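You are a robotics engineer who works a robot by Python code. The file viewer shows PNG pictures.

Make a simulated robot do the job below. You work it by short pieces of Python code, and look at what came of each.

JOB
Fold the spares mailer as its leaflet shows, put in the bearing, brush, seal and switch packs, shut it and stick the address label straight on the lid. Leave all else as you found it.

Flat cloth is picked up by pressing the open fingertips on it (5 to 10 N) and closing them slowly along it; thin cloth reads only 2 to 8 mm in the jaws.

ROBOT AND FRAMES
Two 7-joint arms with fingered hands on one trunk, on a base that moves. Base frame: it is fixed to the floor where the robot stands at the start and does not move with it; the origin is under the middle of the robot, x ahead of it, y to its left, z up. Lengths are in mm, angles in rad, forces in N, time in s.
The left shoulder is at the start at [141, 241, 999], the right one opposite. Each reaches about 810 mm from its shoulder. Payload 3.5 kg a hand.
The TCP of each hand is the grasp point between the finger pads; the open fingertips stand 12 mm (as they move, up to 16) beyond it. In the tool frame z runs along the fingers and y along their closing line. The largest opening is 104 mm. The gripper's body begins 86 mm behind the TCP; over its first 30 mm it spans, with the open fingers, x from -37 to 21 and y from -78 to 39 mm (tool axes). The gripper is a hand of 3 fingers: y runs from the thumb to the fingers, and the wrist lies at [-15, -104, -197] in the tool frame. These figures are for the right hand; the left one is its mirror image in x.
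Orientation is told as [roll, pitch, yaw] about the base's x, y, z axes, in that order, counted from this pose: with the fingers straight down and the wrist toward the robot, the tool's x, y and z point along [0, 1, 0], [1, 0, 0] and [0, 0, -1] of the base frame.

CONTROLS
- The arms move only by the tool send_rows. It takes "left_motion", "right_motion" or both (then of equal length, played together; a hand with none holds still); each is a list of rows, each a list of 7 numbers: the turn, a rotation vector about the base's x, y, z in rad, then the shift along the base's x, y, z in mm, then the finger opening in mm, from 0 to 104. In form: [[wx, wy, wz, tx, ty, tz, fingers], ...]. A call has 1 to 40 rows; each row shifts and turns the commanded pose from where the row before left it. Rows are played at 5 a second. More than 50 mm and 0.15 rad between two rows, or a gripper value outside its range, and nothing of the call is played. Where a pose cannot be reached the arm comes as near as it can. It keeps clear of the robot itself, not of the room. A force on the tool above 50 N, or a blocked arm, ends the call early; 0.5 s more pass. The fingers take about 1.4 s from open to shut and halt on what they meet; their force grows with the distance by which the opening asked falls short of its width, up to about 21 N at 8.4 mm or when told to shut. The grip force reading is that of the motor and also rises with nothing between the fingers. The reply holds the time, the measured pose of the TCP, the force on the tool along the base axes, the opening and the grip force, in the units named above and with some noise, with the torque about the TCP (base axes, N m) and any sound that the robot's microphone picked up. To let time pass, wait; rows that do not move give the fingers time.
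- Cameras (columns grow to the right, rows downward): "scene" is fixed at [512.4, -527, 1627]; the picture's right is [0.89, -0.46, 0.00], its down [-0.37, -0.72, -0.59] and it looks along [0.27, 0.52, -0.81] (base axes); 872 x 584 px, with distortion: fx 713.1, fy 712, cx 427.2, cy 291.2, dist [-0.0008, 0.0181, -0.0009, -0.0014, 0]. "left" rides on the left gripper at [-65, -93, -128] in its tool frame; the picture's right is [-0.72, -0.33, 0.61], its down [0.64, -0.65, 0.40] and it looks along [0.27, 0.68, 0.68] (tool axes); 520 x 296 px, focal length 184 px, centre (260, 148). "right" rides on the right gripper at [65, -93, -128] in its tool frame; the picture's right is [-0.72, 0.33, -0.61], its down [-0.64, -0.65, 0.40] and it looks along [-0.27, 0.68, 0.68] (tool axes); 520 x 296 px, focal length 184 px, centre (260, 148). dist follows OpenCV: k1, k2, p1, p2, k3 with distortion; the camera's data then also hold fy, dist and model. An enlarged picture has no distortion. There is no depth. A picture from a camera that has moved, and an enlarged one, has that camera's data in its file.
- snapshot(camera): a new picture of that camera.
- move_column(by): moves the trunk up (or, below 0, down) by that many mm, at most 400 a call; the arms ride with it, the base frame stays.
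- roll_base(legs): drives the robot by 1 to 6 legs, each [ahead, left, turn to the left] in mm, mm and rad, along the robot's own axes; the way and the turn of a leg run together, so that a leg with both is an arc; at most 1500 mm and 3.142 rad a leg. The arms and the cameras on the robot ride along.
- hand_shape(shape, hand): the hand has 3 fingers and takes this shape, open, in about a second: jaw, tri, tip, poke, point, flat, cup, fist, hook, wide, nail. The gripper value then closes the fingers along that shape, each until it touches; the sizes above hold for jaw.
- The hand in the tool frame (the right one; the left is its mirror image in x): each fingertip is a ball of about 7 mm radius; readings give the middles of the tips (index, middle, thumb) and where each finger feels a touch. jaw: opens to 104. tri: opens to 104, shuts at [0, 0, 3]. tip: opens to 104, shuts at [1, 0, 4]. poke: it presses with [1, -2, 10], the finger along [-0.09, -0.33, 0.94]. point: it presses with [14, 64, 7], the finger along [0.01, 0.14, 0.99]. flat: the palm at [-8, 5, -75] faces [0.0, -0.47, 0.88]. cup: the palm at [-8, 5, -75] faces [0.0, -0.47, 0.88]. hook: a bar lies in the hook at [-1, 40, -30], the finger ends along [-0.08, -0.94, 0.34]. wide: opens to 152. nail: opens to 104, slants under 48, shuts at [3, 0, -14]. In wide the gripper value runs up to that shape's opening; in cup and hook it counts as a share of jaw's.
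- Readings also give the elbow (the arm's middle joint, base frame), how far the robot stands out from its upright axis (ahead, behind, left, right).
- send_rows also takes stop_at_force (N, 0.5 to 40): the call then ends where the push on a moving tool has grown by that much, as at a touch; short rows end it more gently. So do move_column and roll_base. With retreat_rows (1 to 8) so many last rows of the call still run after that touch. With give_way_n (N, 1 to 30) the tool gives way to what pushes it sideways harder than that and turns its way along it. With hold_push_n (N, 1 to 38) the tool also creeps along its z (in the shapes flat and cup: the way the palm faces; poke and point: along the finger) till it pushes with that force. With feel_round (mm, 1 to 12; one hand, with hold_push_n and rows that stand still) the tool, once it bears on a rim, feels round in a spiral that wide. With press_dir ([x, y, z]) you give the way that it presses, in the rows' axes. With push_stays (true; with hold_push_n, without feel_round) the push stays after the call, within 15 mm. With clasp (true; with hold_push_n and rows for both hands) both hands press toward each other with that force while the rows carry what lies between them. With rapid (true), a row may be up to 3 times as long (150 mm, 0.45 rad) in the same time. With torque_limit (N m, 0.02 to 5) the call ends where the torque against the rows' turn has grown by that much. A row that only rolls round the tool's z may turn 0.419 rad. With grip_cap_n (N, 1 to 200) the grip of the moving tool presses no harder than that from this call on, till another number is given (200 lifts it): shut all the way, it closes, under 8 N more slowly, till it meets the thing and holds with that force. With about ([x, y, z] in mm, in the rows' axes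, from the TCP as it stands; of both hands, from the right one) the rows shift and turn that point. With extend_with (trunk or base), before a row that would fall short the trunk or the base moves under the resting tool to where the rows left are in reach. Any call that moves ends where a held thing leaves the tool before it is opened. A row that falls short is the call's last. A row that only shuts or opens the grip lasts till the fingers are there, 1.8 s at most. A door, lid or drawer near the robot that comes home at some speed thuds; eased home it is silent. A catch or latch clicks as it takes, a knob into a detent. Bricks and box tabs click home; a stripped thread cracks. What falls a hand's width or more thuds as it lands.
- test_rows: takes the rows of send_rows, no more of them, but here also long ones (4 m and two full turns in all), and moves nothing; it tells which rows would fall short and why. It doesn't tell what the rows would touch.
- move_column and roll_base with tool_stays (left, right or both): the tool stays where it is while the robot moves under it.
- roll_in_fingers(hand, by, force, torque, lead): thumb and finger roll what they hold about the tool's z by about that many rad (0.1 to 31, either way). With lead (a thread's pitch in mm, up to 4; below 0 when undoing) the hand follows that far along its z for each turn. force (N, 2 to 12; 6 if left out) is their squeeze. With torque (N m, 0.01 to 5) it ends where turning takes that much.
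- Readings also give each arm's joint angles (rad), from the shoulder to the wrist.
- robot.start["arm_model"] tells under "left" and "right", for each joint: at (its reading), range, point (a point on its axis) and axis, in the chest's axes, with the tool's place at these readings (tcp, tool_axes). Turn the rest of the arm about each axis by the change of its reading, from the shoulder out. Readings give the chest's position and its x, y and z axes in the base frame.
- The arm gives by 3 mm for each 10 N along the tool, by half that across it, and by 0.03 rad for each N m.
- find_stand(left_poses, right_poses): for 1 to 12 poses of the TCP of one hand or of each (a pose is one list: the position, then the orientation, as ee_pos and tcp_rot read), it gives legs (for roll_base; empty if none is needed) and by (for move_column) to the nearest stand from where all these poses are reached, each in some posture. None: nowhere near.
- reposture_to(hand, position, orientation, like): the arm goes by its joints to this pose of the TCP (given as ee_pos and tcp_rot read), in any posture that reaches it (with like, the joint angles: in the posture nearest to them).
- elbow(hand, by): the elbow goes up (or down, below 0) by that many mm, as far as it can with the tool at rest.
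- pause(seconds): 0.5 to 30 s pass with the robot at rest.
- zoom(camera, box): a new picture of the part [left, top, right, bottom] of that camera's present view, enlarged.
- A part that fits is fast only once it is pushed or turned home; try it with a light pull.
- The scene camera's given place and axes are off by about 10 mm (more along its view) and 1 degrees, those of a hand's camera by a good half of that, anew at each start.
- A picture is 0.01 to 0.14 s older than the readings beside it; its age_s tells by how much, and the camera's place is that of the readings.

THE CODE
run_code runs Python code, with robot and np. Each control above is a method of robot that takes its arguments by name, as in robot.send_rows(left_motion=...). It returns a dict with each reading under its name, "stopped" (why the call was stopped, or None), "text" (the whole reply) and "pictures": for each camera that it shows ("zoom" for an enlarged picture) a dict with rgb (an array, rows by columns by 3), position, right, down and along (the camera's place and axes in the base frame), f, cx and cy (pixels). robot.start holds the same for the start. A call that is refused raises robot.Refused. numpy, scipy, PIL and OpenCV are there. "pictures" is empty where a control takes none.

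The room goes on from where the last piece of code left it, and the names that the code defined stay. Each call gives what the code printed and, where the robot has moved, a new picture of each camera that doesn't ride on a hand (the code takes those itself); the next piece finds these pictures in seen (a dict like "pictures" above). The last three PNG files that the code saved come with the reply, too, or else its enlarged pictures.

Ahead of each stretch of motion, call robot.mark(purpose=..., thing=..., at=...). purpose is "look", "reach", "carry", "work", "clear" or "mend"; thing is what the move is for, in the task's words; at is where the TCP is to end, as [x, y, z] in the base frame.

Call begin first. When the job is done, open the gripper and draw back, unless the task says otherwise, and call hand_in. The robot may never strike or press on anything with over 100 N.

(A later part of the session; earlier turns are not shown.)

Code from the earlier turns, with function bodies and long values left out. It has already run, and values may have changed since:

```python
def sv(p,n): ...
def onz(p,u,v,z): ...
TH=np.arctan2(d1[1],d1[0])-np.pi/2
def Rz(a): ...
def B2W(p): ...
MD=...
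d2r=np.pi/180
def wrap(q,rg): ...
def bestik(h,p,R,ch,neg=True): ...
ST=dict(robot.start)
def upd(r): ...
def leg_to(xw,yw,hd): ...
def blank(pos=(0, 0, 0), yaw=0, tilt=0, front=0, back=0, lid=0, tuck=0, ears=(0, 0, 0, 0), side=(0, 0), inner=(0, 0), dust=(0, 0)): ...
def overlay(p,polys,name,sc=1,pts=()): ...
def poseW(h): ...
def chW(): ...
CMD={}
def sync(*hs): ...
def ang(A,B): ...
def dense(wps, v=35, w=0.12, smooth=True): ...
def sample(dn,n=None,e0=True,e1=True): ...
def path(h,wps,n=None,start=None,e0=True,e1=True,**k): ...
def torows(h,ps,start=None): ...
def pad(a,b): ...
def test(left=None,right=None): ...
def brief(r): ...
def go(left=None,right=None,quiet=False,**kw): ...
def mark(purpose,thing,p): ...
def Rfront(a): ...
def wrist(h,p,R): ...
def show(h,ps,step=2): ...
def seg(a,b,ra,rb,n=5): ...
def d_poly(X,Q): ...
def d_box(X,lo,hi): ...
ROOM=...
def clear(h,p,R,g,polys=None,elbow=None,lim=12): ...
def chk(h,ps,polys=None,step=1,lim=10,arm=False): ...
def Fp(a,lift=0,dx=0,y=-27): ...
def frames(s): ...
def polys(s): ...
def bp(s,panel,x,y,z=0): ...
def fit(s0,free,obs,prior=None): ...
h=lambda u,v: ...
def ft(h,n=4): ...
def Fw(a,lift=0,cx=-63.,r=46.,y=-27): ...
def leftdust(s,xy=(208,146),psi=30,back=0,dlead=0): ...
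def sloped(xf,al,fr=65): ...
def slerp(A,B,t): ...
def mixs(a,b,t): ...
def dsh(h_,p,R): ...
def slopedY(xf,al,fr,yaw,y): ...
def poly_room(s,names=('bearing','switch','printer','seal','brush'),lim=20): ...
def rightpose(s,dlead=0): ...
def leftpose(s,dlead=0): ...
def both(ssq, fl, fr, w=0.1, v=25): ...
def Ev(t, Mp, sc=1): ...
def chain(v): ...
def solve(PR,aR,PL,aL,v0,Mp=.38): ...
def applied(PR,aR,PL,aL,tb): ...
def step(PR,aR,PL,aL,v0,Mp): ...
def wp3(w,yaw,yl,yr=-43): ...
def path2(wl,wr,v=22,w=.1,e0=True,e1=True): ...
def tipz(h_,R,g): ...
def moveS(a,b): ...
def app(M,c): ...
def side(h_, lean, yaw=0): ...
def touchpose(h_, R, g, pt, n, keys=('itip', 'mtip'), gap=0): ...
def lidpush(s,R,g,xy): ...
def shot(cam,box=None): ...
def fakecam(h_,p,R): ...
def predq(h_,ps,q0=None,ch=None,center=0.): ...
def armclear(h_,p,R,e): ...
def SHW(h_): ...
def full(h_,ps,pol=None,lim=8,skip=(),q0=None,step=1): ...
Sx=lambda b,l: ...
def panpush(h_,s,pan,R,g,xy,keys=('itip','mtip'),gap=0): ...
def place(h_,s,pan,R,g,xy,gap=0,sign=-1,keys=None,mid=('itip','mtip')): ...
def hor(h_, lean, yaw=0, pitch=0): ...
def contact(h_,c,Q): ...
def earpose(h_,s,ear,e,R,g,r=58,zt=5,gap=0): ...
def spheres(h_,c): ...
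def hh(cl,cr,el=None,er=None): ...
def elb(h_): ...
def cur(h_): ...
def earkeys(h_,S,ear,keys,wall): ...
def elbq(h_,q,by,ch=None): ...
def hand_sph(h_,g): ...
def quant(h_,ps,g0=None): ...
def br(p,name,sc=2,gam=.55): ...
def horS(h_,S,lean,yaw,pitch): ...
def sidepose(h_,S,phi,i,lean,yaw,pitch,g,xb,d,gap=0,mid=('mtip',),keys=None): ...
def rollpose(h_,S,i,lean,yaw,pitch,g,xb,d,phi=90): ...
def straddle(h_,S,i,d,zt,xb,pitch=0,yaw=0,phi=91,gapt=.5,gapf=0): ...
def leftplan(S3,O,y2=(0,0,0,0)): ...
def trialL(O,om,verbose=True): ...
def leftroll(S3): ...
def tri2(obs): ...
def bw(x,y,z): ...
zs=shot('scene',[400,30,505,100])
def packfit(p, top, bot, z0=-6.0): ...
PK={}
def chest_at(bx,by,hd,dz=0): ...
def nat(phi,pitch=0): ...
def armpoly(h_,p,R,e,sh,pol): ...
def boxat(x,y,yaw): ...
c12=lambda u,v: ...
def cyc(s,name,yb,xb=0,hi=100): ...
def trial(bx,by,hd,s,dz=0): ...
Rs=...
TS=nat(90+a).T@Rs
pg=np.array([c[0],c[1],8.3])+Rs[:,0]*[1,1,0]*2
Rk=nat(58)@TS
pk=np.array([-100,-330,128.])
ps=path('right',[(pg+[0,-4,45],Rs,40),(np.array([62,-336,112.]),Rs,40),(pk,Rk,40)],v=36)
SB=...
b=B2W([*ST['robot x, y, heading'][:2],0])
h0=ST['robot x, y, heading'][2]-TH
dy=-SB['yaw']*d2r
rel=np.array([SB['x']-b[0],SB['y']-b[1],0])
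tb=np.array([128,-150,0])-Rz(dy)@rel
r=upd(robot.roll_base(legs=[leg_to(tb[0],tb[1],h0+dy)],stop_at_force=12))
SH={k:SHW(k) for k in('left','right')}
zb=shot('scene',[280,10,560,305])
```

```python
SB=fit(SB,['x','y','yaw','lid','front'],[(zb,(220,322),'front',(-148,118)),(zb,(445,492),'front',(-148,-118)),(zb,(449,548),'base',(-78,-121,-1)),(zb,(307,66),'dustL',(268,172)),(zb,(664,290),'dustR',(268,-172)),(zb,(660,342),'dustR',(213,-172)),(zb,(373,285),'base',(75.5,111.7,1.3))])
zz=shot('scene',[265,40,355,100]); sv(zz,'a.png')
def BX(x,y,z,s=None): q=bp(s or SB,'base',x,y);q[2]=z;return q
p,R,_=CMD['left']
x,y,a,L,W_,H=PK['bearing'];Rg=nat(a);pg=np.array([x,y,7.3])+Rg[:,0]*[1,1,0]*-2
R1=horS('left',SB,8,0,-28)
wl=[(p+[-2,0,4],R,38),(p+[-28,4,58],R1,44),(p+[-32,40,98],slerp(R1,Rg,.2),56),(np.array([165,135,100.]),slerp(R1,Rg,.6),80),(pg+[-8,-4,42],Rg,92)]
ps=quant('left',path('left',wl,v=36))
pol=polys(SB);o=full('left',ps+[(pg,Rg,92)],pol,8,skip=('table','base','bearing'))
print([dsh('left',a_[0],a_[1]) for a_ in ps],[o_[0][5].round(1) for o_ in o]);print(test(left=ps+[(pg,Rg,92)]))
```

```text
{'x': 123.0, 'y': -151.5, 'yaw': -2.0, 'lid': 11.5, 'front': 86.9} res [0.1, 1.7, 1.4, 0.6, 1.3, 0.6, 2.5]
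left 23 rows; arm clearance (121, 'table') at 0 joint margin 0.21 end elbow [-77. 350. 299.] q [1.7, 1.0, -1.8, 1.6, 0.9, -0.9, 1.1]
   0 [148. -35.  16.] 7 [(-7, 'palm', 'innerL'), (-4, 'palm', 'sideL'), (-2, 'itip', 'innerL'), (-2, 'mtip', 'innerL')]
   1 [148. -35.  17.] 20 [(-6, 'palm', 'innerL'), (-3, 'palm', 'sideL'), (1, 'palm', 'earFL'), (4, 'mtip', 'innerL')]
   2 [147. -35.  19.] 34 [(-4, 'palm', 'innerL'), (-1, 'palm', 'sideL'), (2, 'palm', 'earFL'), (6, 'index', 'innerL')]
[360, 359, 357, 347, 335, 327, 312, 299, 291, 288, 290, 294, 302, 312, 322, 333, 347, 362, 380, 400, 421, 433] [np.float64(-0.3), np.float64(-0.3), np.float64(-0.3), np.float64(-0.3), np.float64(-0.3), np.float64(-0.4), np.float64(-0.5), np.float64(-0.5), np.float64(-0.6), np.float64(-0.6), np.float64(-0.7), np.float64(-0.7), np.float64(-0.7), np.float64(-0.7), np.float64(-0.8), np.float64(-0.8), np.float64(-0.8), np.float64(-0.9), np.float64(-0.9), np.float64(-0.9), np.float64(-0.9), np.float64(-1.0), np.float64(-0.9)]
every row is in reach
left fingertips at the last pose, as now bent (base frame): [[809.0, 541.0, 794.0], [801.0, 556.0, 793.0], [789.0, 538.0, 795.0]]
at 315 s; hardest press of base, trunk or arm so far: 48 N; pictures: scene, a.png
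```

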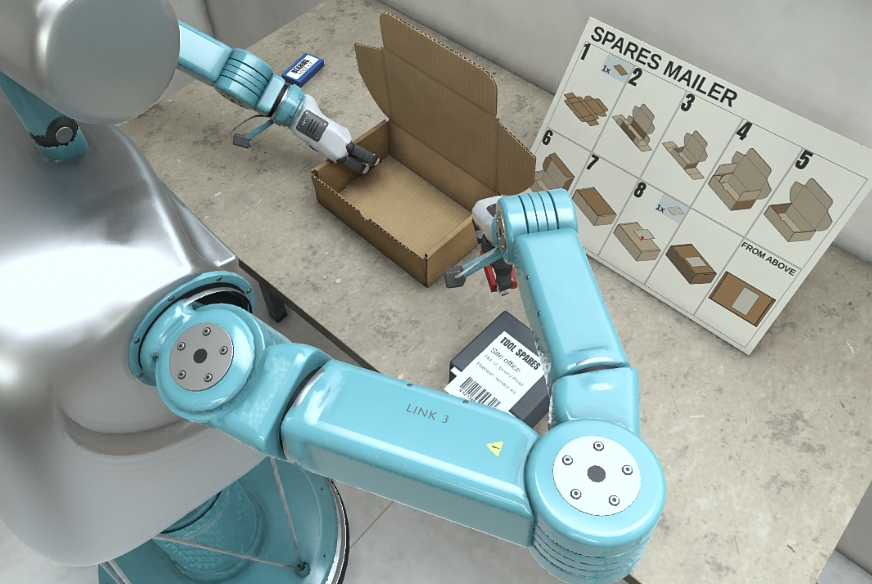

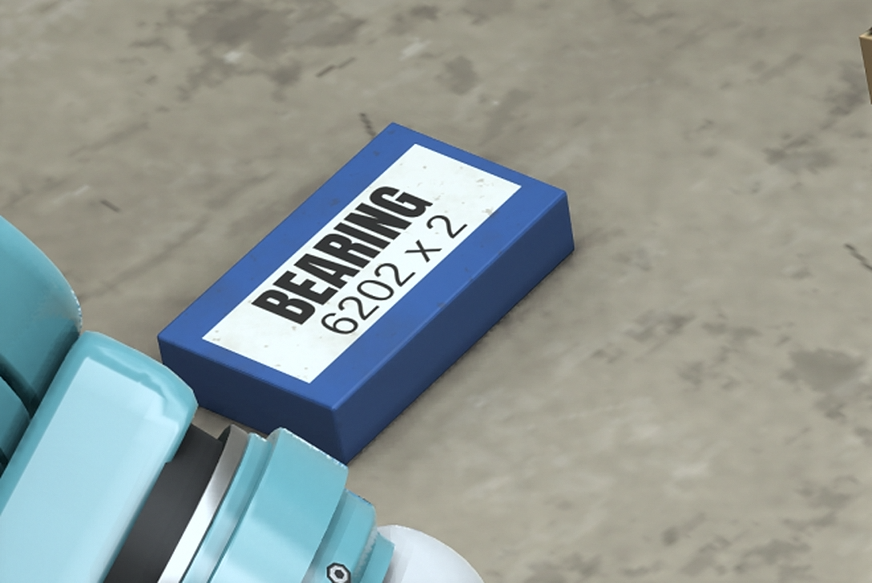

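```python
PK['bearing']=packfit(zz,{0:(392,122),1:(567,191),2:(333,409),3:(158,335)},{1:(575,250)})
x,y,a,L,W_,H=PK['bearing'];Rg=nat(a);pg=np.array([x,y,7.3])+Rg[:,0]*[1,1,0]*-2
wl=[(p+[-1,0,3],R,38),(p+[-28,4,58],R1,44),(p+[-32,40,98],slerp(R1,Rg,.2),56),(np.array([165,135,100.]),slerp(R1,Rg,.6),80),(pg+[-5,-2,36],Rg,92)]
ps=quant('left',path('left',wl,v=36))
mark('reach','bearing pack',pg)
r=go(left=ps)
pl=shot('left'); br(pl,'l.png',2,0.8)
zb=shot('scene',[280,10,560,305]); overlay(zb,polys(SB),'b.png')
```

```text
[256.1 226.1  10.6  74.2  41.2  13.6] 0.2
t=320.8 stopped=None
 left: p=[251.6 220.   44.9] err=[ 0.2 -2.1  1.6] aerr=0.2 F=[ 0.1 -0.6 -0.1] T=[-0.019, 0.007, 0.0] w=90.8 g=0.0 elb=[-83. 356. 315.] q=[1.77, 1.09, -1.82, 1.67, 0.94, -0.94, 1.11]
 right: p=[  56.2 -375.   126.6] err=[ 0.3 -0.   0. ] aerr=0.0 F=[ 0.3  0.4 -0.7] T=[0.026, 0.011, 0.0] w=51.7 g=9.6 elb=[-207. -648.  355.] q=[2.13, 1.26, -1.96, 2.22, 1.57, -0.82, -0.08]
  right_touch: [[5.5, 28.3, 4.4], [-10.8, 28.5, 4.2], [1.7, -29.4, 2.9]]
  left joints allow a turn about the tool's z of: [1.745, -2.094]
  hardest press of base, trunk or arm so far: 48 N
  stops so far: 1
at 321 s; hardest press of base, trunk or arm so far: 48 N; pictures: scene, l.png, b.png
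```

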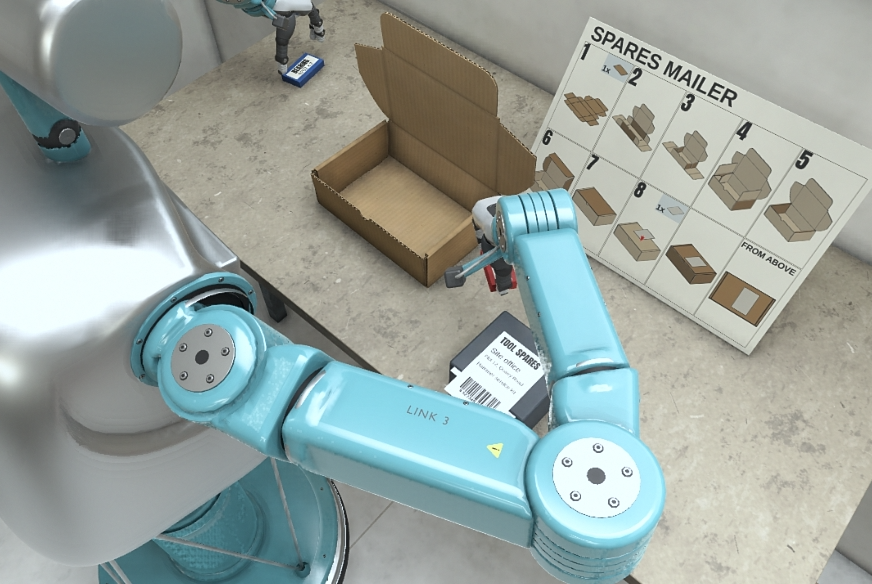

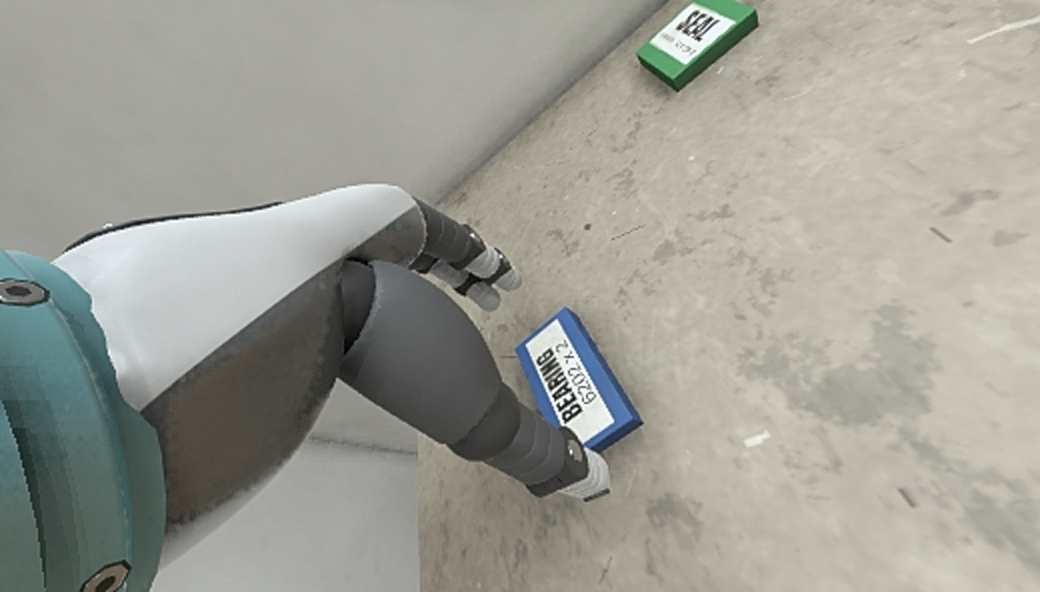

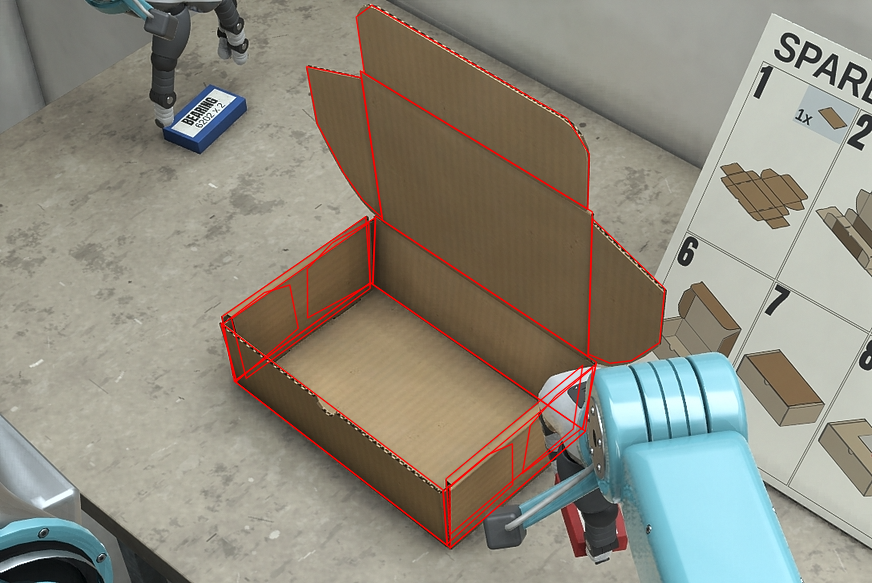

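```python
def pkc(n):
    x,y,a,L,W_,H=PK[n];return [np.array([x,y,-6+H])+Rz(a*d2r)@np.array([i*L/2,j*W_/2,0]) for i,j in[(1,1),(1,-1),(-1,-1),(-1,1)]]
C=pkc('bearing');D=[onz(pl,*h(*uv),C[0][2])-C[i] for i,uv in[(0,(515,349)),(1,(564,306)),(2,(636,418))]];print(np.round(D,1))
C=pkc('seal');print([(onz(pl,*h(*uv),C[0][2])-C[i]).round(1) for i,uv in[(0,(637,53)),(3,(674,82)),(2,(758,13))]])
d=np.mean(D,0);assert np.linalg.norm(d)<7
pg=pg+d*.6;pg[2]=7.2;g0=CMD['left'][2]
r=go(left=path('left',[(pg,Rg,g0)],v=16))
r=go(left=[(pg,Rg,58)],grip_cap_n=10)
print(ST['left_fingertips'])
pl=shot('left'); br(pl,'l.png',2,0.8)
```

```text
[[ 0.3  1.1 -0. ]
 [ 1.2  1.8 -0. ]
 [ 0.2 -0.2 -0. ]]
[array([-1.6,  0.8,  0. ]), array([-3.4,  2. ,  0. ]), array([-4.9,  3. ,  0. ])]
t=322.0 stopped=None
 left: p=[257.8 225.2   9.1] err=[0.9 0.6 1.9] aerr=0.2 F=[ 0.4 -0.1  0. ] T=[-0.048, -0.013, -0.01] w=90.8 g=0.0 elb=[-76. 350. 296.] q=[1.68, 1.05, -1.82, 1.59, 0.89, -0.86, 1.14]
 right: p=[  56.2 -375.   126.5] err=[ 0.3 -0.  -0.1] aerr=0.0 F=[-0.2 -0.1 -0.3] T=[0.034, -0.024, 0.04] w=51.9 g=9.4 elb=[-207. -648.  355.] q=[2.13, 1.26, -1.96, 2.22, 1.57, -0.82, -0.08]
  right_touch: [[6.4, 28.0, 4.0], [-11.0, 27.6, 3.7], [0.8, -30.0, 3.3]]
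  left joints allow a turn about the tool's z of: [0.349, -1.92]
  hardest press of base, trunk or arm so far: 48 N
  stops so far: 1
t=323.4 stopped=None
 left: p=[257.8 225.4   9.1] err=[0.9 0.8 1.9] aerr=0.2 F=[ 0.  -0.5  0.3] T=[0.032, -0.002, 0.03] w=70.4 g=9.4 elb=[-76. 350. 296.] q=[1.68, 1.05, -1.82, 1.59, 0.89, -0.86, 1.14]
 right: p=[  56.2 -375.   126.5] err=[ 0.3 -0.  -0.1] aerr=0.0 F=[0.8 0.4 0.4] T=[0.002, -0.022, 0.01] w=51.9 g=10.0 elb=[-207. -648.  355.] q=[2.13, 1.26, -1.96, 2.22, 1.57, -0.82, -0.08]
  left_mean force: [0.1, 0.05, 0.07]
  left_touch: [[-6.3, 37.8, 3.6], [10.5, 38.4, 4.2], [0.3, -37.4, 2.8]]
  right_mean force: [-0.01, 0.0, -0.32]
  right_touch: [[6.3, 28.3, 3.5], [-10.9, 27.7, 4.0], [1.0, -29.2, 1.9]]
  left joints allow a turn about the tool's z of: [0.349, -1.92]
  hardest press of base, trunk or arm so far: 48 N
  stops so far: 1
[[-6.7, 42.0, 3.9], [11.2, 43.1, 4.4], [-0.8, -42.8, 3.3]]
at 323 s; hardest press of base, trunk or arm so far: 48 N; pictures: scene, l.png
```

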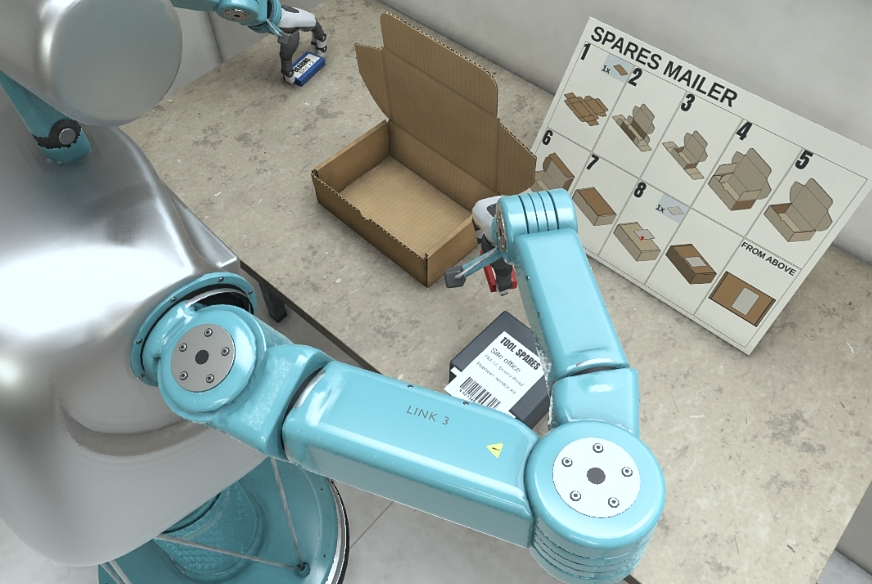

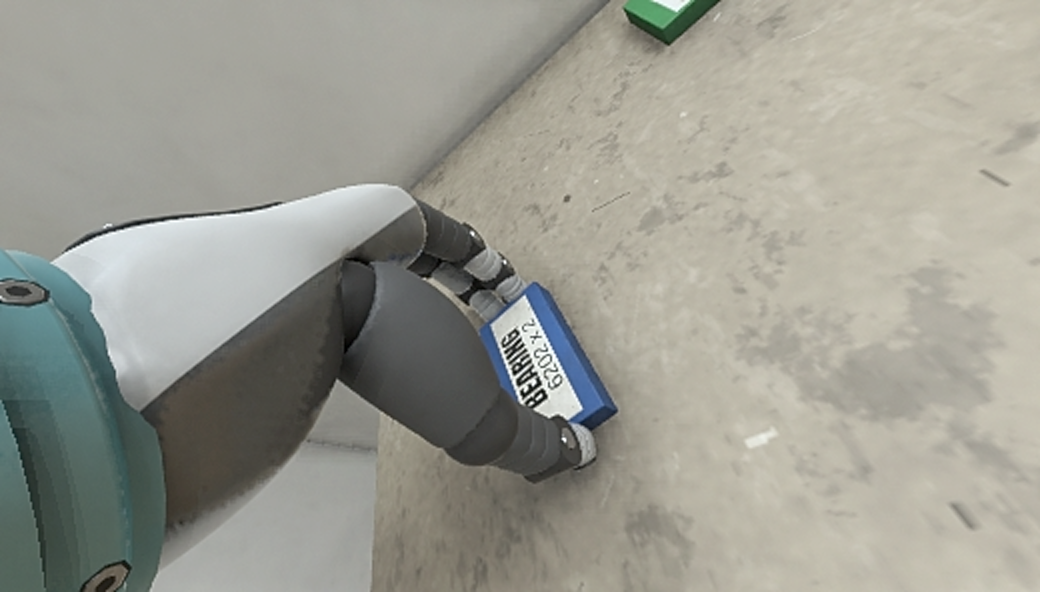

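```python
del ROOM['bearing']
p,R,g=CMD['left'];Rp=nat(SB['yaw']);pp=BX(0,70,9.8)
wl=[(p+[-6,-4,38],R,g),(np.array([150,130,100.]),nat(0),g),(BX(-14,150,106),Rp,g),(BX(-8,76,96),Rp,g),(pp+[-1,0,26],Rp,g,28),(pp,Rp,g,12)]
ps=path('left',wl,v=38)
o=full('left',[(a_[0],a_[1],74) for a_ in ps],pol,10,skip=('table','base'))
print([dsh('left',a_[0],a_[1]) for a_ in ps],hh(ps[-1],CMD['right'],o[-1][1],elb('right')));t=test(left=ps);print(t)
assert t.startswith('every')
mark('carry','bearing pack',pp)
r=go(left=ps)
pl=shot('left'); br(pl,'l.png',2,0.8)
zb=shot('scene',[280,10,560,305]); overlay(zb,polys(SB),'b.png')
```

```text
left 17 rows; arm clearance (163, 'table') at 16 joint margin 0.22 end elbow [ 18. 207. 281.] q [1.7, 0.5, -1.8, 2.0, 0.7, -1.4, 1.8]
[443, 428, 400, 366, 335, 314, 300, 292, 293, 303, 322, 335, 344, 353, 358, 361, 362] (173, 'cam', 'index')
every row is in reach
left fingertips at the last pose, as now bent (base frame): [[829.0, 214.0, 794.0], [824.0, 231.0, 794.0], [747.0, 192.0, 795.0]]
t=327.1 stopped=None
 left: p=[126.1 -82.1  12.1] err=[ 0.6 -0.6  2.3] aerr=0.1 F=[ 0.1 -1.   1. ] T=[0.017, 0.015, 0.0] w=70.0 g=9.9 elb=[ 19. 210. 284.] q=[1.65, 0.47, -1.84, 2.0, 0.67, -1.41, 1.76]
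 right: p=[  56.1 -375.   126.6] err=[ 0.2 -0.1  0. ] aerr=0.0 F=[-0.1  0.8 -0.7] T=[-0.011, -0.028, 0.0] w=51.9 g=10.3 elb=[-209. -649.  357.] q=[2.13, 1.26, -1.96, 2.22, 1.57, -0.81, -0.08]
  left_touch: [[-6.1, 38.1, 3.3], [11.2, 37.3, 3.8], [-0.7, -36.9, 3.5]]
  right_touch: [[5.3, 28.0, 3.9], [-11.7, 27.7, 4.4], [1.8, -30.1, 2.7]]
  left joints allow a turn about the tool's z of: [1.047, -1.745]
  hardest press of base, trunk or arm so far: 48 N
  stops so far: 1
at 327 s; hardest press of base, trunk or arm so far: 48 N; pictures: scene, l.png, b.png
```

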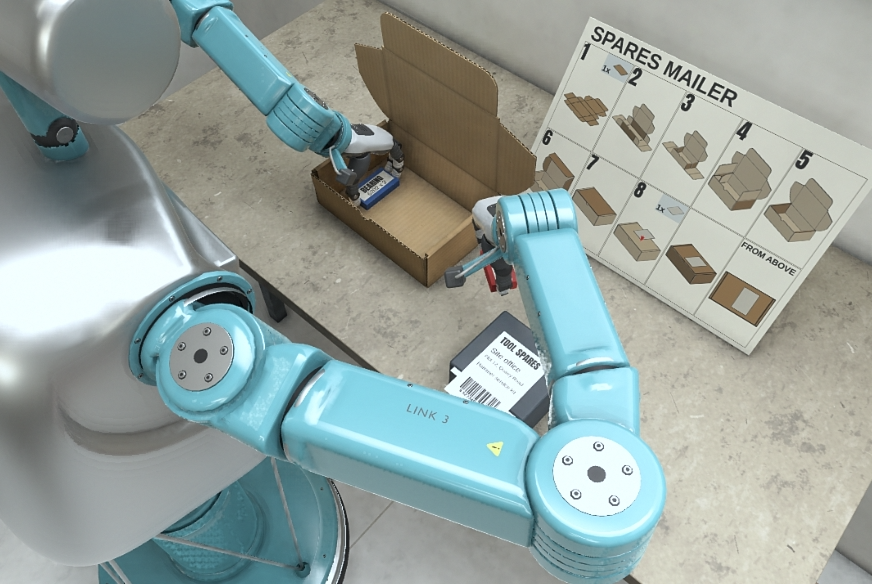

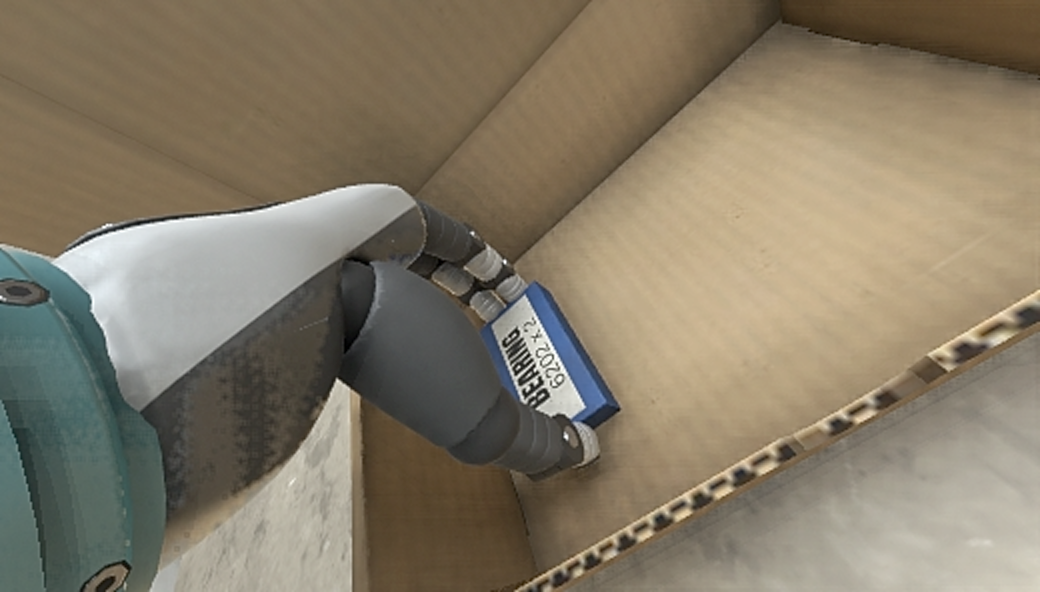

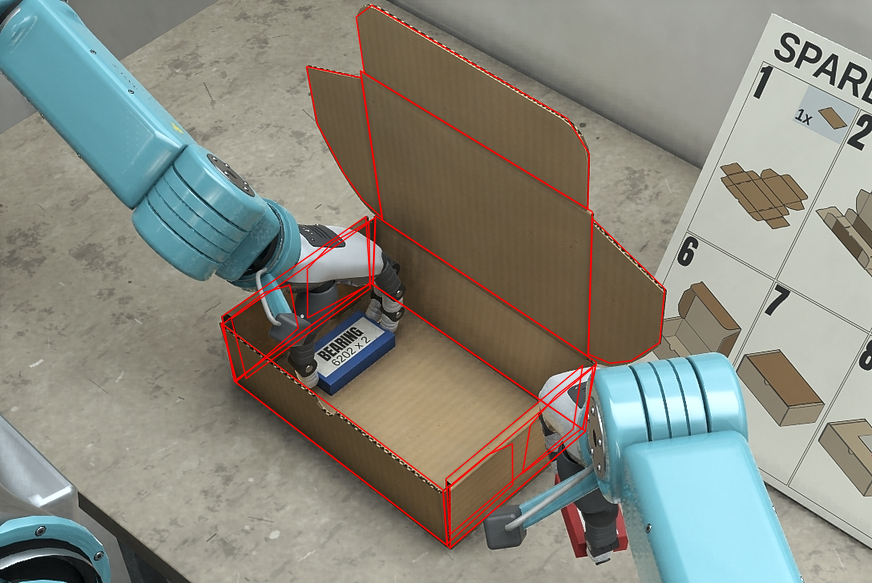

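```python
b=B2W([*ST['robot x, y, heading'][:2],0]);b[2]=0;h0=(ST['robot x, y, heading'][2]-TH)/d2r
def ride(p,R,bx,by,hd,t=1.):
    Rr=Rz((hd-h0)*t*d2r);return b+(np.array([bx,by,0])-b)*t+Rr@(p-b),Rr@R
def unride(p,R,bx,by,hd):
    Rr=Rz(-(hd-h0)*d2r);return b+Rr@(p-[bx,by,0]),Rr@R
def gpose(n,z=5.):
    x,y,a,L,W_,H=PK[n];Rg=nat(a);return np.array([x,y,z])+Rg[:,0]*[1,1,0]*-2,Rg,L
def back_wps(pg,Rg,g,yb,z,yaw1=-35):
    pp=BX(0,yb,z);Rp=nat(SB['yaw'])
    return [(pg+[-8,14,36],Rg,g),(np.array([330,125,80.]),nat(-8),g),(np.array([200,135,100.]),nat(yaw1),g),(BX(-10,175,104),nat(yaw1+5),g),(BX(-8,yb+10,96),Rp,g),(pp+[-1,0,26],Rp,g,28),(pp,Rp,g,12)]
def report(tag,ps,q,ch,g=None):
    sh=ch[0]+ch[1]@MD['left']['S'];o=predq('left',ps,q,ch);rg=MD['left']['rg']
    ds=[np.linalg.norm(wrist('left',a[0],a[1])-sh) for a in ps];mg=np.array([np.minimum(qq-rg[:,0],rg[:,1]-qq) for qq,e in o])
    hc=min([c+(i,) for i,a in enumerate(ps) for c in clear('left',a[0],a[1],g or a[2],{k:pol[k] for k in('lid','tuck','dustL','back','front','innerL')},None,60) if c[2] not in ROOM or c[2]=='wall']+[(99,)])
    print('  ',tag,len(ps),'dsh',round(min(ds)),round(max(ds)),'arm',min(armpoly('left',a[0],a[1],e,sh,pol) for a,(qq,e) in zip(ps,o)),'margin',round(float(mg.min()),2),int(mg.min(0).argmin())+1,'elb',o[-1][1].round().tolist(),hc)
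    return o[-1][0]
def plan(bx,by,hd):
    print(bx,by,hd);pg,Rg,L=gpose('brush');P1=(pg+[-10,30,48],Rg);P0=unride(*P1,bx,by,hd);p,R,g=CMD['left']
    w0=[(p+[0,0,1.5],R,83),(p+[-4,0,40],R,83),(BX(-12,84,98),R,80),(BX(-12,160,104),nat(-5),76),(np.array([175,140,92.]),nat(8),76),(P0[0],P0[1],76)]
    ps=quant('left',path('left',w0,v=38));q=report('out',ps,None,chW())
    ch=chest_at(bx,by,hd);dn=path('left',[(pg,Rg,76)],start=(*P1,76));q=report('down',dn,q,ch)
    bk=path('left',back_wps(pg,Rg,L,23,8),start=(pg,Rg,L),v=38);q=report('back',bk,q,ch)
    pg2,Rg2,L2=gpose('seal');w=back_wps(pg2,Rg2,70,23,8)[::-1][1:]+[(pg2,Rg2,70)];s2=path('left',w,start=bk[-1],v=38);q=report('seal',s2,q,ch)
    return ps,P0
for st in[(-300,-40,-15),(-305,-70,-12),(-320,-50,-15),(-315,-20,-20)]: plan(*st)
```

```text
-300 -40 -15
   out 17 dsh 292 507 arm (23, 'dustL') margin 0.22 4 elb [16.0, 218.0, 305.0] (-7, 'cam', 'dustL', 14)
   down 3 dsh 514 536 arm (28, 'dustL') margin 0.76 2 elb [153.0, 166.0, 277.0] (4, 'middle', 'wall', 2)
   back 24 dsh 197 527 arm (42, 'dustL') margin 0.0 4 elb [149.0, 131.0, 268.0] (12, 'middle', 'wall', 0)
   seal 21 dsh 199 504 arm (69, 'dustL') margin 0.0 4 elb [140.0, 256.0, 288.0] (6, 'middle', 'wall', 20)
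-305 -70 -12
   out 17 dsh 293 516 arm (25, 'dustL') margin 0.22 4 elb [19.0, 210.0, 304.0] (-3, 'cam', 'dustL', 14)
   down 3 dsh 522 543 arm (20, 'dustL') margin 0.73 2 elb [136.0, 150.0, 276.0] (4, 'middle', 'wall', 2)
   back 24 dsh 207 534 arm (35, 'dustL') margin 0.0 4 elb [135.0, 138.0, 268.0] (12, 'middle', 'wall', 0)
   seal 21 dsh 207 516 arm (76, 'dustL') margin 0.0 4 elb [123.0, 237.0, 286.0] (6, 'middle', 'wall', 20)
-320 -50 -15
   out 17 dsh 293 523 arm (36, 'dustL') margin 0.22 4 elb [18.0, 212.0, 304.0] (3, 'cam', 'dustL', 14)
   down 3 dsh 529 551 arm (18, 'dustL') margin 0.73 2 elb [132.0, 146.0, 275.0] (4, 'middle', 'wall', 2)
   back 24 dsh 214 542 arm (33, 'dustL') margin 0.0 4 elb [131.0, 139.0, 269.0] (12, 'middle', 'wall', 0)
   seal 21 dsh 214 522 arm (76, 'dustL') margin 0.0 4 elb [122.0, 237.0, 285.0] (6, 'middle', 'wall', 20)
-315 -20 -20
   out 16 dsh 293 507 arm (44, 'dustL') margin 0.22 4 elb [8.0, 239.0, 306.0] (2, 'cam', 'dustL', 13)
   down 3 dsh 514 536 arm (29, 'dustL') margin 0.81 3 elb [155.0, 168.0, 279.0] (4, 'middle', 'wall', 2)
   back 24 dsh 197 527 arm (43, 'dustL') margin 0.0 4 elb [151.0, 129.0, 269.0] (12, 'middle', 'wall', 0)
   seal 21 dsh 199 503 arm (69, 'dustL') margin 0.0 4 elb [144.0, 259.0, 290.0] (6, 'middle', 'wall', 20)
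at 327 s; hardest press of base, trunk or arm so far: 48 N; pictures: none, as the robot has not moved
```

```python
print('wall foot',[onz(zs,u,v,-6).round(1) for u,v in[(262,0),(560,165),(872,325)]])
def back_wps(pg,Rg,g,yb,z):
    pp=BX(0,yb,z);Rp=nat(SB['yaw'])
    return [(pg+[-10,12,34],Rg,g),(np.array([335,100,70.]),nat(-12),g),(np.array([205,92,95.]),nat(-48,6),g),(np.array([143,10,104.]),nat(-50,8),g),(BX(0,yb+26,100),nat(-16,3),g),(BX(-1,yb+2,62),Rp,g,30),(pp+[0,0,20],Rp,g,26),(pp,Rp,g,12)]
def plan(bx,by,hd):
    print(bx,by,hd);pg,Rg,L=gpose('brush');P1=(pg+[-14,40,46],Rg);P0=unride(*P1,bx,by,hd);p,R,g=CMD['left']
    w0=[(p+[0,0,1.5],R,83),(p+[-4,0,40],R,83),(BX(-12,84,98),R,80),(BX(-12,160,104),nat(-5),74),(np.array([185,125,96.]),nat(0),70),(np.array([290,128,74.]),nat(12),70),(P0[0],P0[1],70)]
    ps=quant('left',path('left',w0,v=38));q=report('out',ps,None,chW())
    ch=chest_at(bx,by,hd);dn=path('left',[(pg,Rg,70)],start=(*P1,70));q=report('down',dn,q,ch)
    bk=path('left',back_wps(pg,Rg,L,23,8),start=(pg,Rg,L),v=38);q=report('back',bk,q,ch)
    pg2,Rg2,L2=gpose('seal');w=back_wps(pg2,Rg2,68,23,8)[::-1][1:]+[(pg2,Rg2,68)];s2=path('left',w,start=bk[-1],v=38);q=report('seal',s2,q,ch)
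    return ps,P0
for st in[(-320,-50,-15),(-330,-35,-18),(-315,-60,-12)]: plan(*st)
```

```text
wall foot [array([511.5, 134.8,  -6. ]), array([509.7,  42.1,  -6. ]), array([511.6, -47.1,  -6. ])]
-320 -50 -15
   out 16 dsh 295 517 arm (36, 'dustL') margin 0.23 4 elb [15.0, 223.0, 305.0] (12, 'cam', 'dustL', 13)
   down 4 dsh 522 551 arm (18, 'dustL') margin 0.73 2 elb [132.0, 145.0, 276.0] (6, 'middle', 'wall', 3)
   back 26 dsh 282 541 arm (33, 'dustL') margin 0.18 4 elb [132.0, 135.0, 281.0] (2, 'middle', 'dustL', 12)
   seal 23 dsh 282 522 arm (76, 'dustL') margin 0.18 4 elb [123.0, 236.0, 286.0] (-3, 'middle', 'dustL', 10)
-330 -35 -18
   out 17 dsh 294 518 arm (50, 'dustL') margin 0.23 4 elb [11.0, 232.0, 305.0] (12, 'cam', 'dustL', 13)
   down 4 dsh 523 552 arm (18, 'dustL') margin 0.76 2 elb [132.0, 146.0, 276.0] (6, 'middle', 'wall', 3)
   back 26 dsh 284 543 arm (33, 'dustL') margin 0.19 4 elb [133.0, 135.0, 282.0] (2, 'middle', 'dustL', 12)
   seal 23 dsh 285 522 arm (77, 'dustL') margin 0.19 4 elb [125.0, 238.0, 287.0] (-3, 'middle', 'dustL', 10)
-315 -60 -12
   out 17 dsh 294 522 arm (27, 'dustL') margin 0.23 4 elb [21.0, 205.0, 304.0] (12, 'cam', 'dustL', 13)
   down 4 dsh 527 555 arm (14, 'dustL') margin 0.66 2 elb [126.0, 138.0, 274.0] (6, 'middle', 'wall', 3)
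   back 26 dsh 286 546 arm (30, 'dustL') margin 0.2 4 elb [127.0, 137.0, 282.0] (2, 'middle', 'dustL', 12)
   seal 23 dsh 286 527 arm (74, 'dustL') margin 0.2 4 elb [118.0, 230.0, 284.0] (-3, 'middle', 'dustL', 10)
at 327 s; hardest press of base, trunk or arm so far: 48 N; pictures: none, as the robot has not moved
```

```python
ROOM['wall']=([509,-1300,-3],[700,900,1500])
def back_wps(pg,Rg,g,yb,z):
    pp=BX(0,yb,z);Rp=nat(SB['yaw'])
    return [(pg+[-10,14,34],Rg,g),(np.array([335,112,70.]),nat(-14),g),(np.array([196,112,95.]),nat(-50,6),g),(np.array([128,20,104.]),nat(-50,8),g),(BX(-3,yb+28,100),nat(-16,3),g),(BX(-1,yb+2,62),Rp,g,30),(pp+[0,0,20],Rp,g,26),(pp,Rp,g,12)]
st=(-315,-35,-17);ps,P0=plan(*st);t=test(left=ps);print(t);assert t.startswith('every')
print('right hand after roll',ride(*poseW('right'),*st)[0],ride(elb('right'),np.eye(3),*st)[0])
print([clear('right',*ride(*poseW('right'),*st,t_),57,pol,None,25) for t_ in(0,.5,1)])
mark('reach','brush pack',gpose('brush',7)[0])
r=go(left=ps)
pl=shot('left'); br(pl,'l.png',2,0.8)
```

```text
-315 -35 -17
   out 17 dsh 294 508 arm (37, 'dustL') margin 0.23 4 elb [10.0, 234.0, 306.0] (13, 'cam', 'dustL', 13)
   down 4 dsh 513 543 arm (24, 'dustL') margin 0.77 2 elb [145.0, 158.0, 277.0] (10, 'middle', 'wall', 3)
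   back 26 dsh 258 533 arm (39, 'dustL') margin 0.09 4 elb [143.0, 130.0, 280.0] (16, 'middle', 'dustL', 13)
   seal 24 dsh 257 512 arm (74, 'tuck') margin 0.08 4 elb [134.0, 249.0, 289.0] (10, 'middle', 'wall', 23)
every row is in reach
left fingertips at the last pose, as now bent (base frame): [[942.0, 485.0, 835.0], [930.0, 497.0, 835.0], [882.0, 424.0, 836.0]]
right hand after roll [  49.3 -386.9  126.6] [-271.2 -593.4  357.2]
[[], [], []]
t=331.6 stopped=None
 left: p=[331.5 105.1  52.5] err=[-0.4 -1.9  1.5] aerr=0.5 F=[0.  0.1 0.1] T=[-0.015, 0.017, -0.02] w=73.3 g=0.0 elb=[ 10. 232. 304.] q=[1.74, 0.56, -1.74, 1.22, 0.96, -1.19, 1.39]
 right: p=[  56.3 -375.   126.5] err=[ 0.4 -0.1 -0.1] aerr=0.0 F=[-0.2  0.6  0. ] T=[0.004, 0.009, 0.03] w=51.7 g=10.3 elb=[-208. -651.  351.] q=[2.13, 1.26, -1.96, 2.22, 1.57, -0.81, -0.08]
  right_touch: [[6.3, 27.8, 4.5], [-11.1, 27.9, 3.8], [0.4, -29.7, 2.0]]
  left joints allow a turn about the tool's z of: [1.571, -0.873]
  hardest press of base, trunk or arm so far: 48 N
  stops so far: 1
at 332 s; hardest press of base, trunk or arm so far: 48 N; pictures: scene, l.png
```

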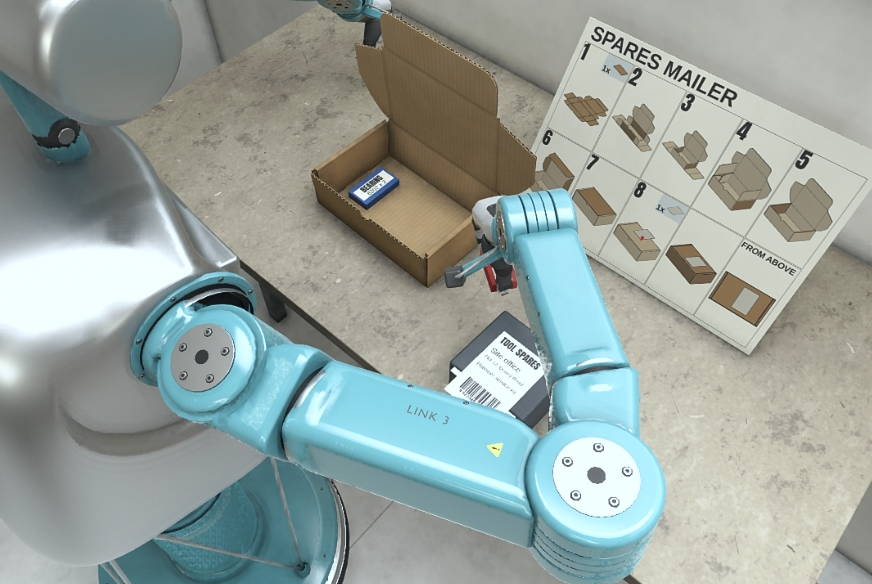

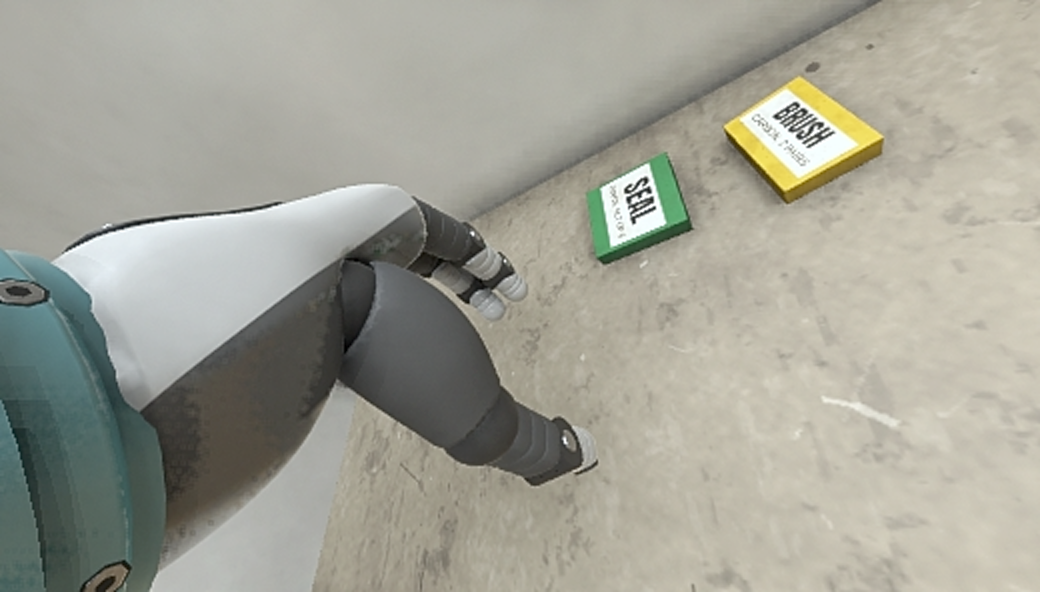

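```python
pl0=pl
for n,obs in(('brush',[(0,(724,127)),(1,(800,76)),(2,(883,138)),(3,(786,192))]),('seal',[(0,(587,192)),(1,(665,152)),(2,(690,222)),(3,(598,257))])):
    C=pkc(n);print(n,[(onz(pl,*h(*uv),C[0][2])-C[i]).round(1)[:2] for i,uv in obs])
def roll(bx,by,hd,**k):
    global SH,b,h0
    off={k_:CMD[k_][0]-poseW(k_)[0] for k_ in CMD}
    r=upd(robot.roll_base(legs=[leg_to(bx,by,hd*d2r)],**k));sync();print(brief(r))
    b=B2W([*ST['robot x, y, heading'][:2],0]);b[2]=0;h0=(ST['robot x, y, heading'][2]-TH)/d2r;SH={k_:SHW(k_) for k_ in('left','right')};print(b,h0,SH)
    return r
r=roll(*st,stop_at_force=10)
pl=shot('left'); br(pl,'l.png',2,0.8)
```

```text
brush [array([1.5, 1.3]), array([1.9, 1.1]), array([1.8, 2. ]), array([1.8, 1.2])]
seal [array([3.3, 0.7]), array([1.7, 1.4]), array([-0.4,  0.5]), array([2.2, 0.2])]
t=334.2 stopped=None
 left: p=[430.3  15.7  52.9] err=[0. 0. 0.] aerr=0.0 F=[ 0.7 -0.3  0.1] T=[0.0, 0.0, 0.03] w=73.3 g=0.1 elb=[148. 212. 305.] q=[1.74, 0.56, -1.74, 1.23, 0.96, -1.19, 1.39]
 right: p=[  50.4 -387.2  127.5] err=[0. 0. 0.] aerr=0.0 F=[-0.2  0.4  0.2] T=[0.009, -0.004, 0.0] w=52.1 g=10.1 elb=[-273. -594.  355.] q=[2.13, 1.26, -1.96, 2.22, 1.57, -0.81, -0.08]
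  right_touch: [[6.1, 28.3, 4.4], [-10.4, 27.8, 3.5], [0.3, -29.1, 3.7]]
  hardest press of base, trunk or arm so far: 48 N
  stops so far: 1
[-314.8  -30.3    0. ] -17.691075440997377 {'left': array([-151.5,  165.8,  323.4]), 'right': array([-297.7, -292.5,  323.5])}
at 334 s; hardest press of base, trunk or arm so far: 48 N; pictures: scene, l.png
```

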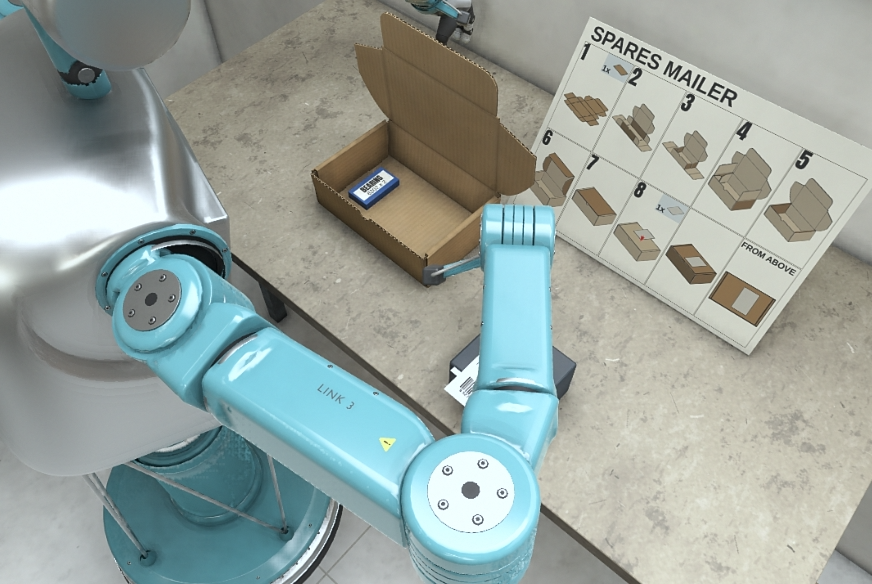

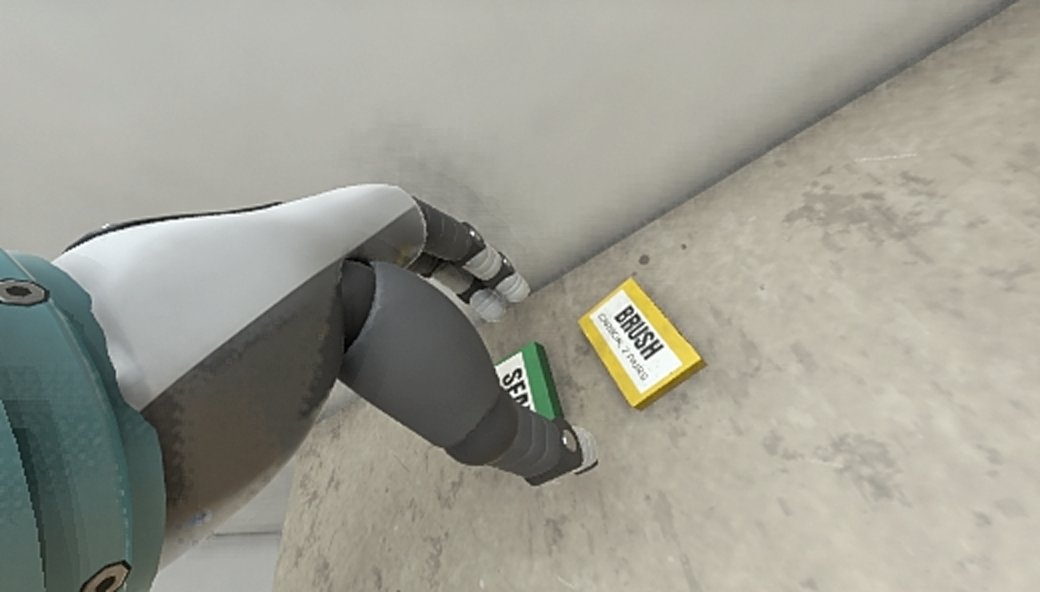

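```python
C=pkc('brush');D=[(onz(pl,*h(*uv),C[0][2])-C[i]) for i,uv in[(0,(579,320)),(1,(632,278)),(2,(700,361)),(3,(635,405))]];print(np.round(D,1));d=np.mean(D,0)
print('wall',[onz(pl,*h(*uv),-6).round(1) for uv in[(540,290),(1020,2)]])
assert np.linalg.norm(d)<6
pg,Rg,L=gpose('brush',7.2);pg=pg+d*.7;g0=CMD['left'][2]
ps=path('left',[(pg+[-1,5,20],Rg,g0),(pg,Rg,g0,12)],v=22);report('down',ps,None,chW());t=test(left=ps);assert t.startswith('every'),t
r=go(left=ps)
if abs(poseW('left')[0][2]-7)<1.4: r=go(left=[(pg,Rg,44)],grip_cap_n=10)
print(ST['left_fingertips'])
pl=shot('left'); br(pl,'l.png',2,0.8)
```

```text
[[ 3.3 -0.3  0. ]
 [ 1.9  0.   0. ]
 [ 2.1  1.7  0. ]
 [ 3.7 -0.9  0. ]]
wall [array([514. ,  33.8,  -6. ]), array([ 512.1, -219.8,   -6. ])]
   down 5 dsh 517 541 arm (27, 'dustL') margin 0.78 2 elb [148.0, 161.0, 277.0] (7, 'middle', 'wall', 3)
t=335.4 stopped=None
 left: p=[442.  -21.3   6.8] err=[-1.7 -1.  -0.4] aerr=0.0 F=[-0.2 -0.1  0.2] T=[-0.009, 0.004, 0.0] w=73.3 g=0.1 elb=[149. 159. 277.] q=[1.63, 0.39, -1.74, 0.97, 0.92, -1.11, 1.39]
 right: p=[  50.3 -387.2  127.5] err=[-0.1 -0.1  0. ] aerr=0.1 F=[ 0.3  0.3 -0.5] T=[0.004, 0.009, -0.02] w=52.1 g=10.3 elb=[-273. -594.  355.] q=[2.13, 1.26, -1.96, 2.22, 1.57, -0.81, -0.08]
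  right_touch: [[6.0, 27.5, 3.5], [-10.7, 28.0, 3.9], [1.0, -29.9, 3.3]]
  left joints allow a turn about the tool's z of: [1.222, -0.524]
  hardest press of base, trunk or arm so far: 48 N
  stops so far: 1
t=336.7 stopped=None
 left: p=[442.1 -21.3   7.1] err=[-1.6 -0.9 -0.1] aerr=0.1 F=[-0.2  0.2 -0.1] T=[-0.032, 0.002, 0.0] w=54.6 g=10.4 elb=[149. 159. 277.] q=[1.63, 0.39, -1.74, 0.97, 0.92, -1.11, 1.39]
 right: p=[  50.2 -387.3  127.5] err=[-0.2 -0.1  0. ] aerr=0.1 F=[ 0.1 -0.2 -0.5] T=[0.026, 0.011, -0.01] w=52.1 g=10.1 elb=[-273. -594.  355.] q=[2.13, 1.26, -1.96, 2.22, 1.57, -0.81, -0.08]
  left_mean force: [0.13, 0.1, -0.11]
  left_touch: [[-6.5, 29.3, 4.1], [10.7, 28.9, 4.0], [-0.9, -31.6, 2.9]]
  right_mean force: [0.25, -0.03, -0.44]
  right_touch: [[5.2, 27.2, 4.6], [-11.2, 27.6, 3.7], [0.3, -30.4, 3.2]]
  left joints allow a turn about the tool's z of: [1.222, -0.524]
  hardest press of base, trunk or arm so far: 48 N
  stops so far: 1
[[-6.0, 34.1, 3.0], [11.2, 35.2, 4.4], [-0.1, -35.7, 3.6]]
at 337 s; hardest press of base, trunk or arm so far: 48 N; pictures: scene, l.png
```

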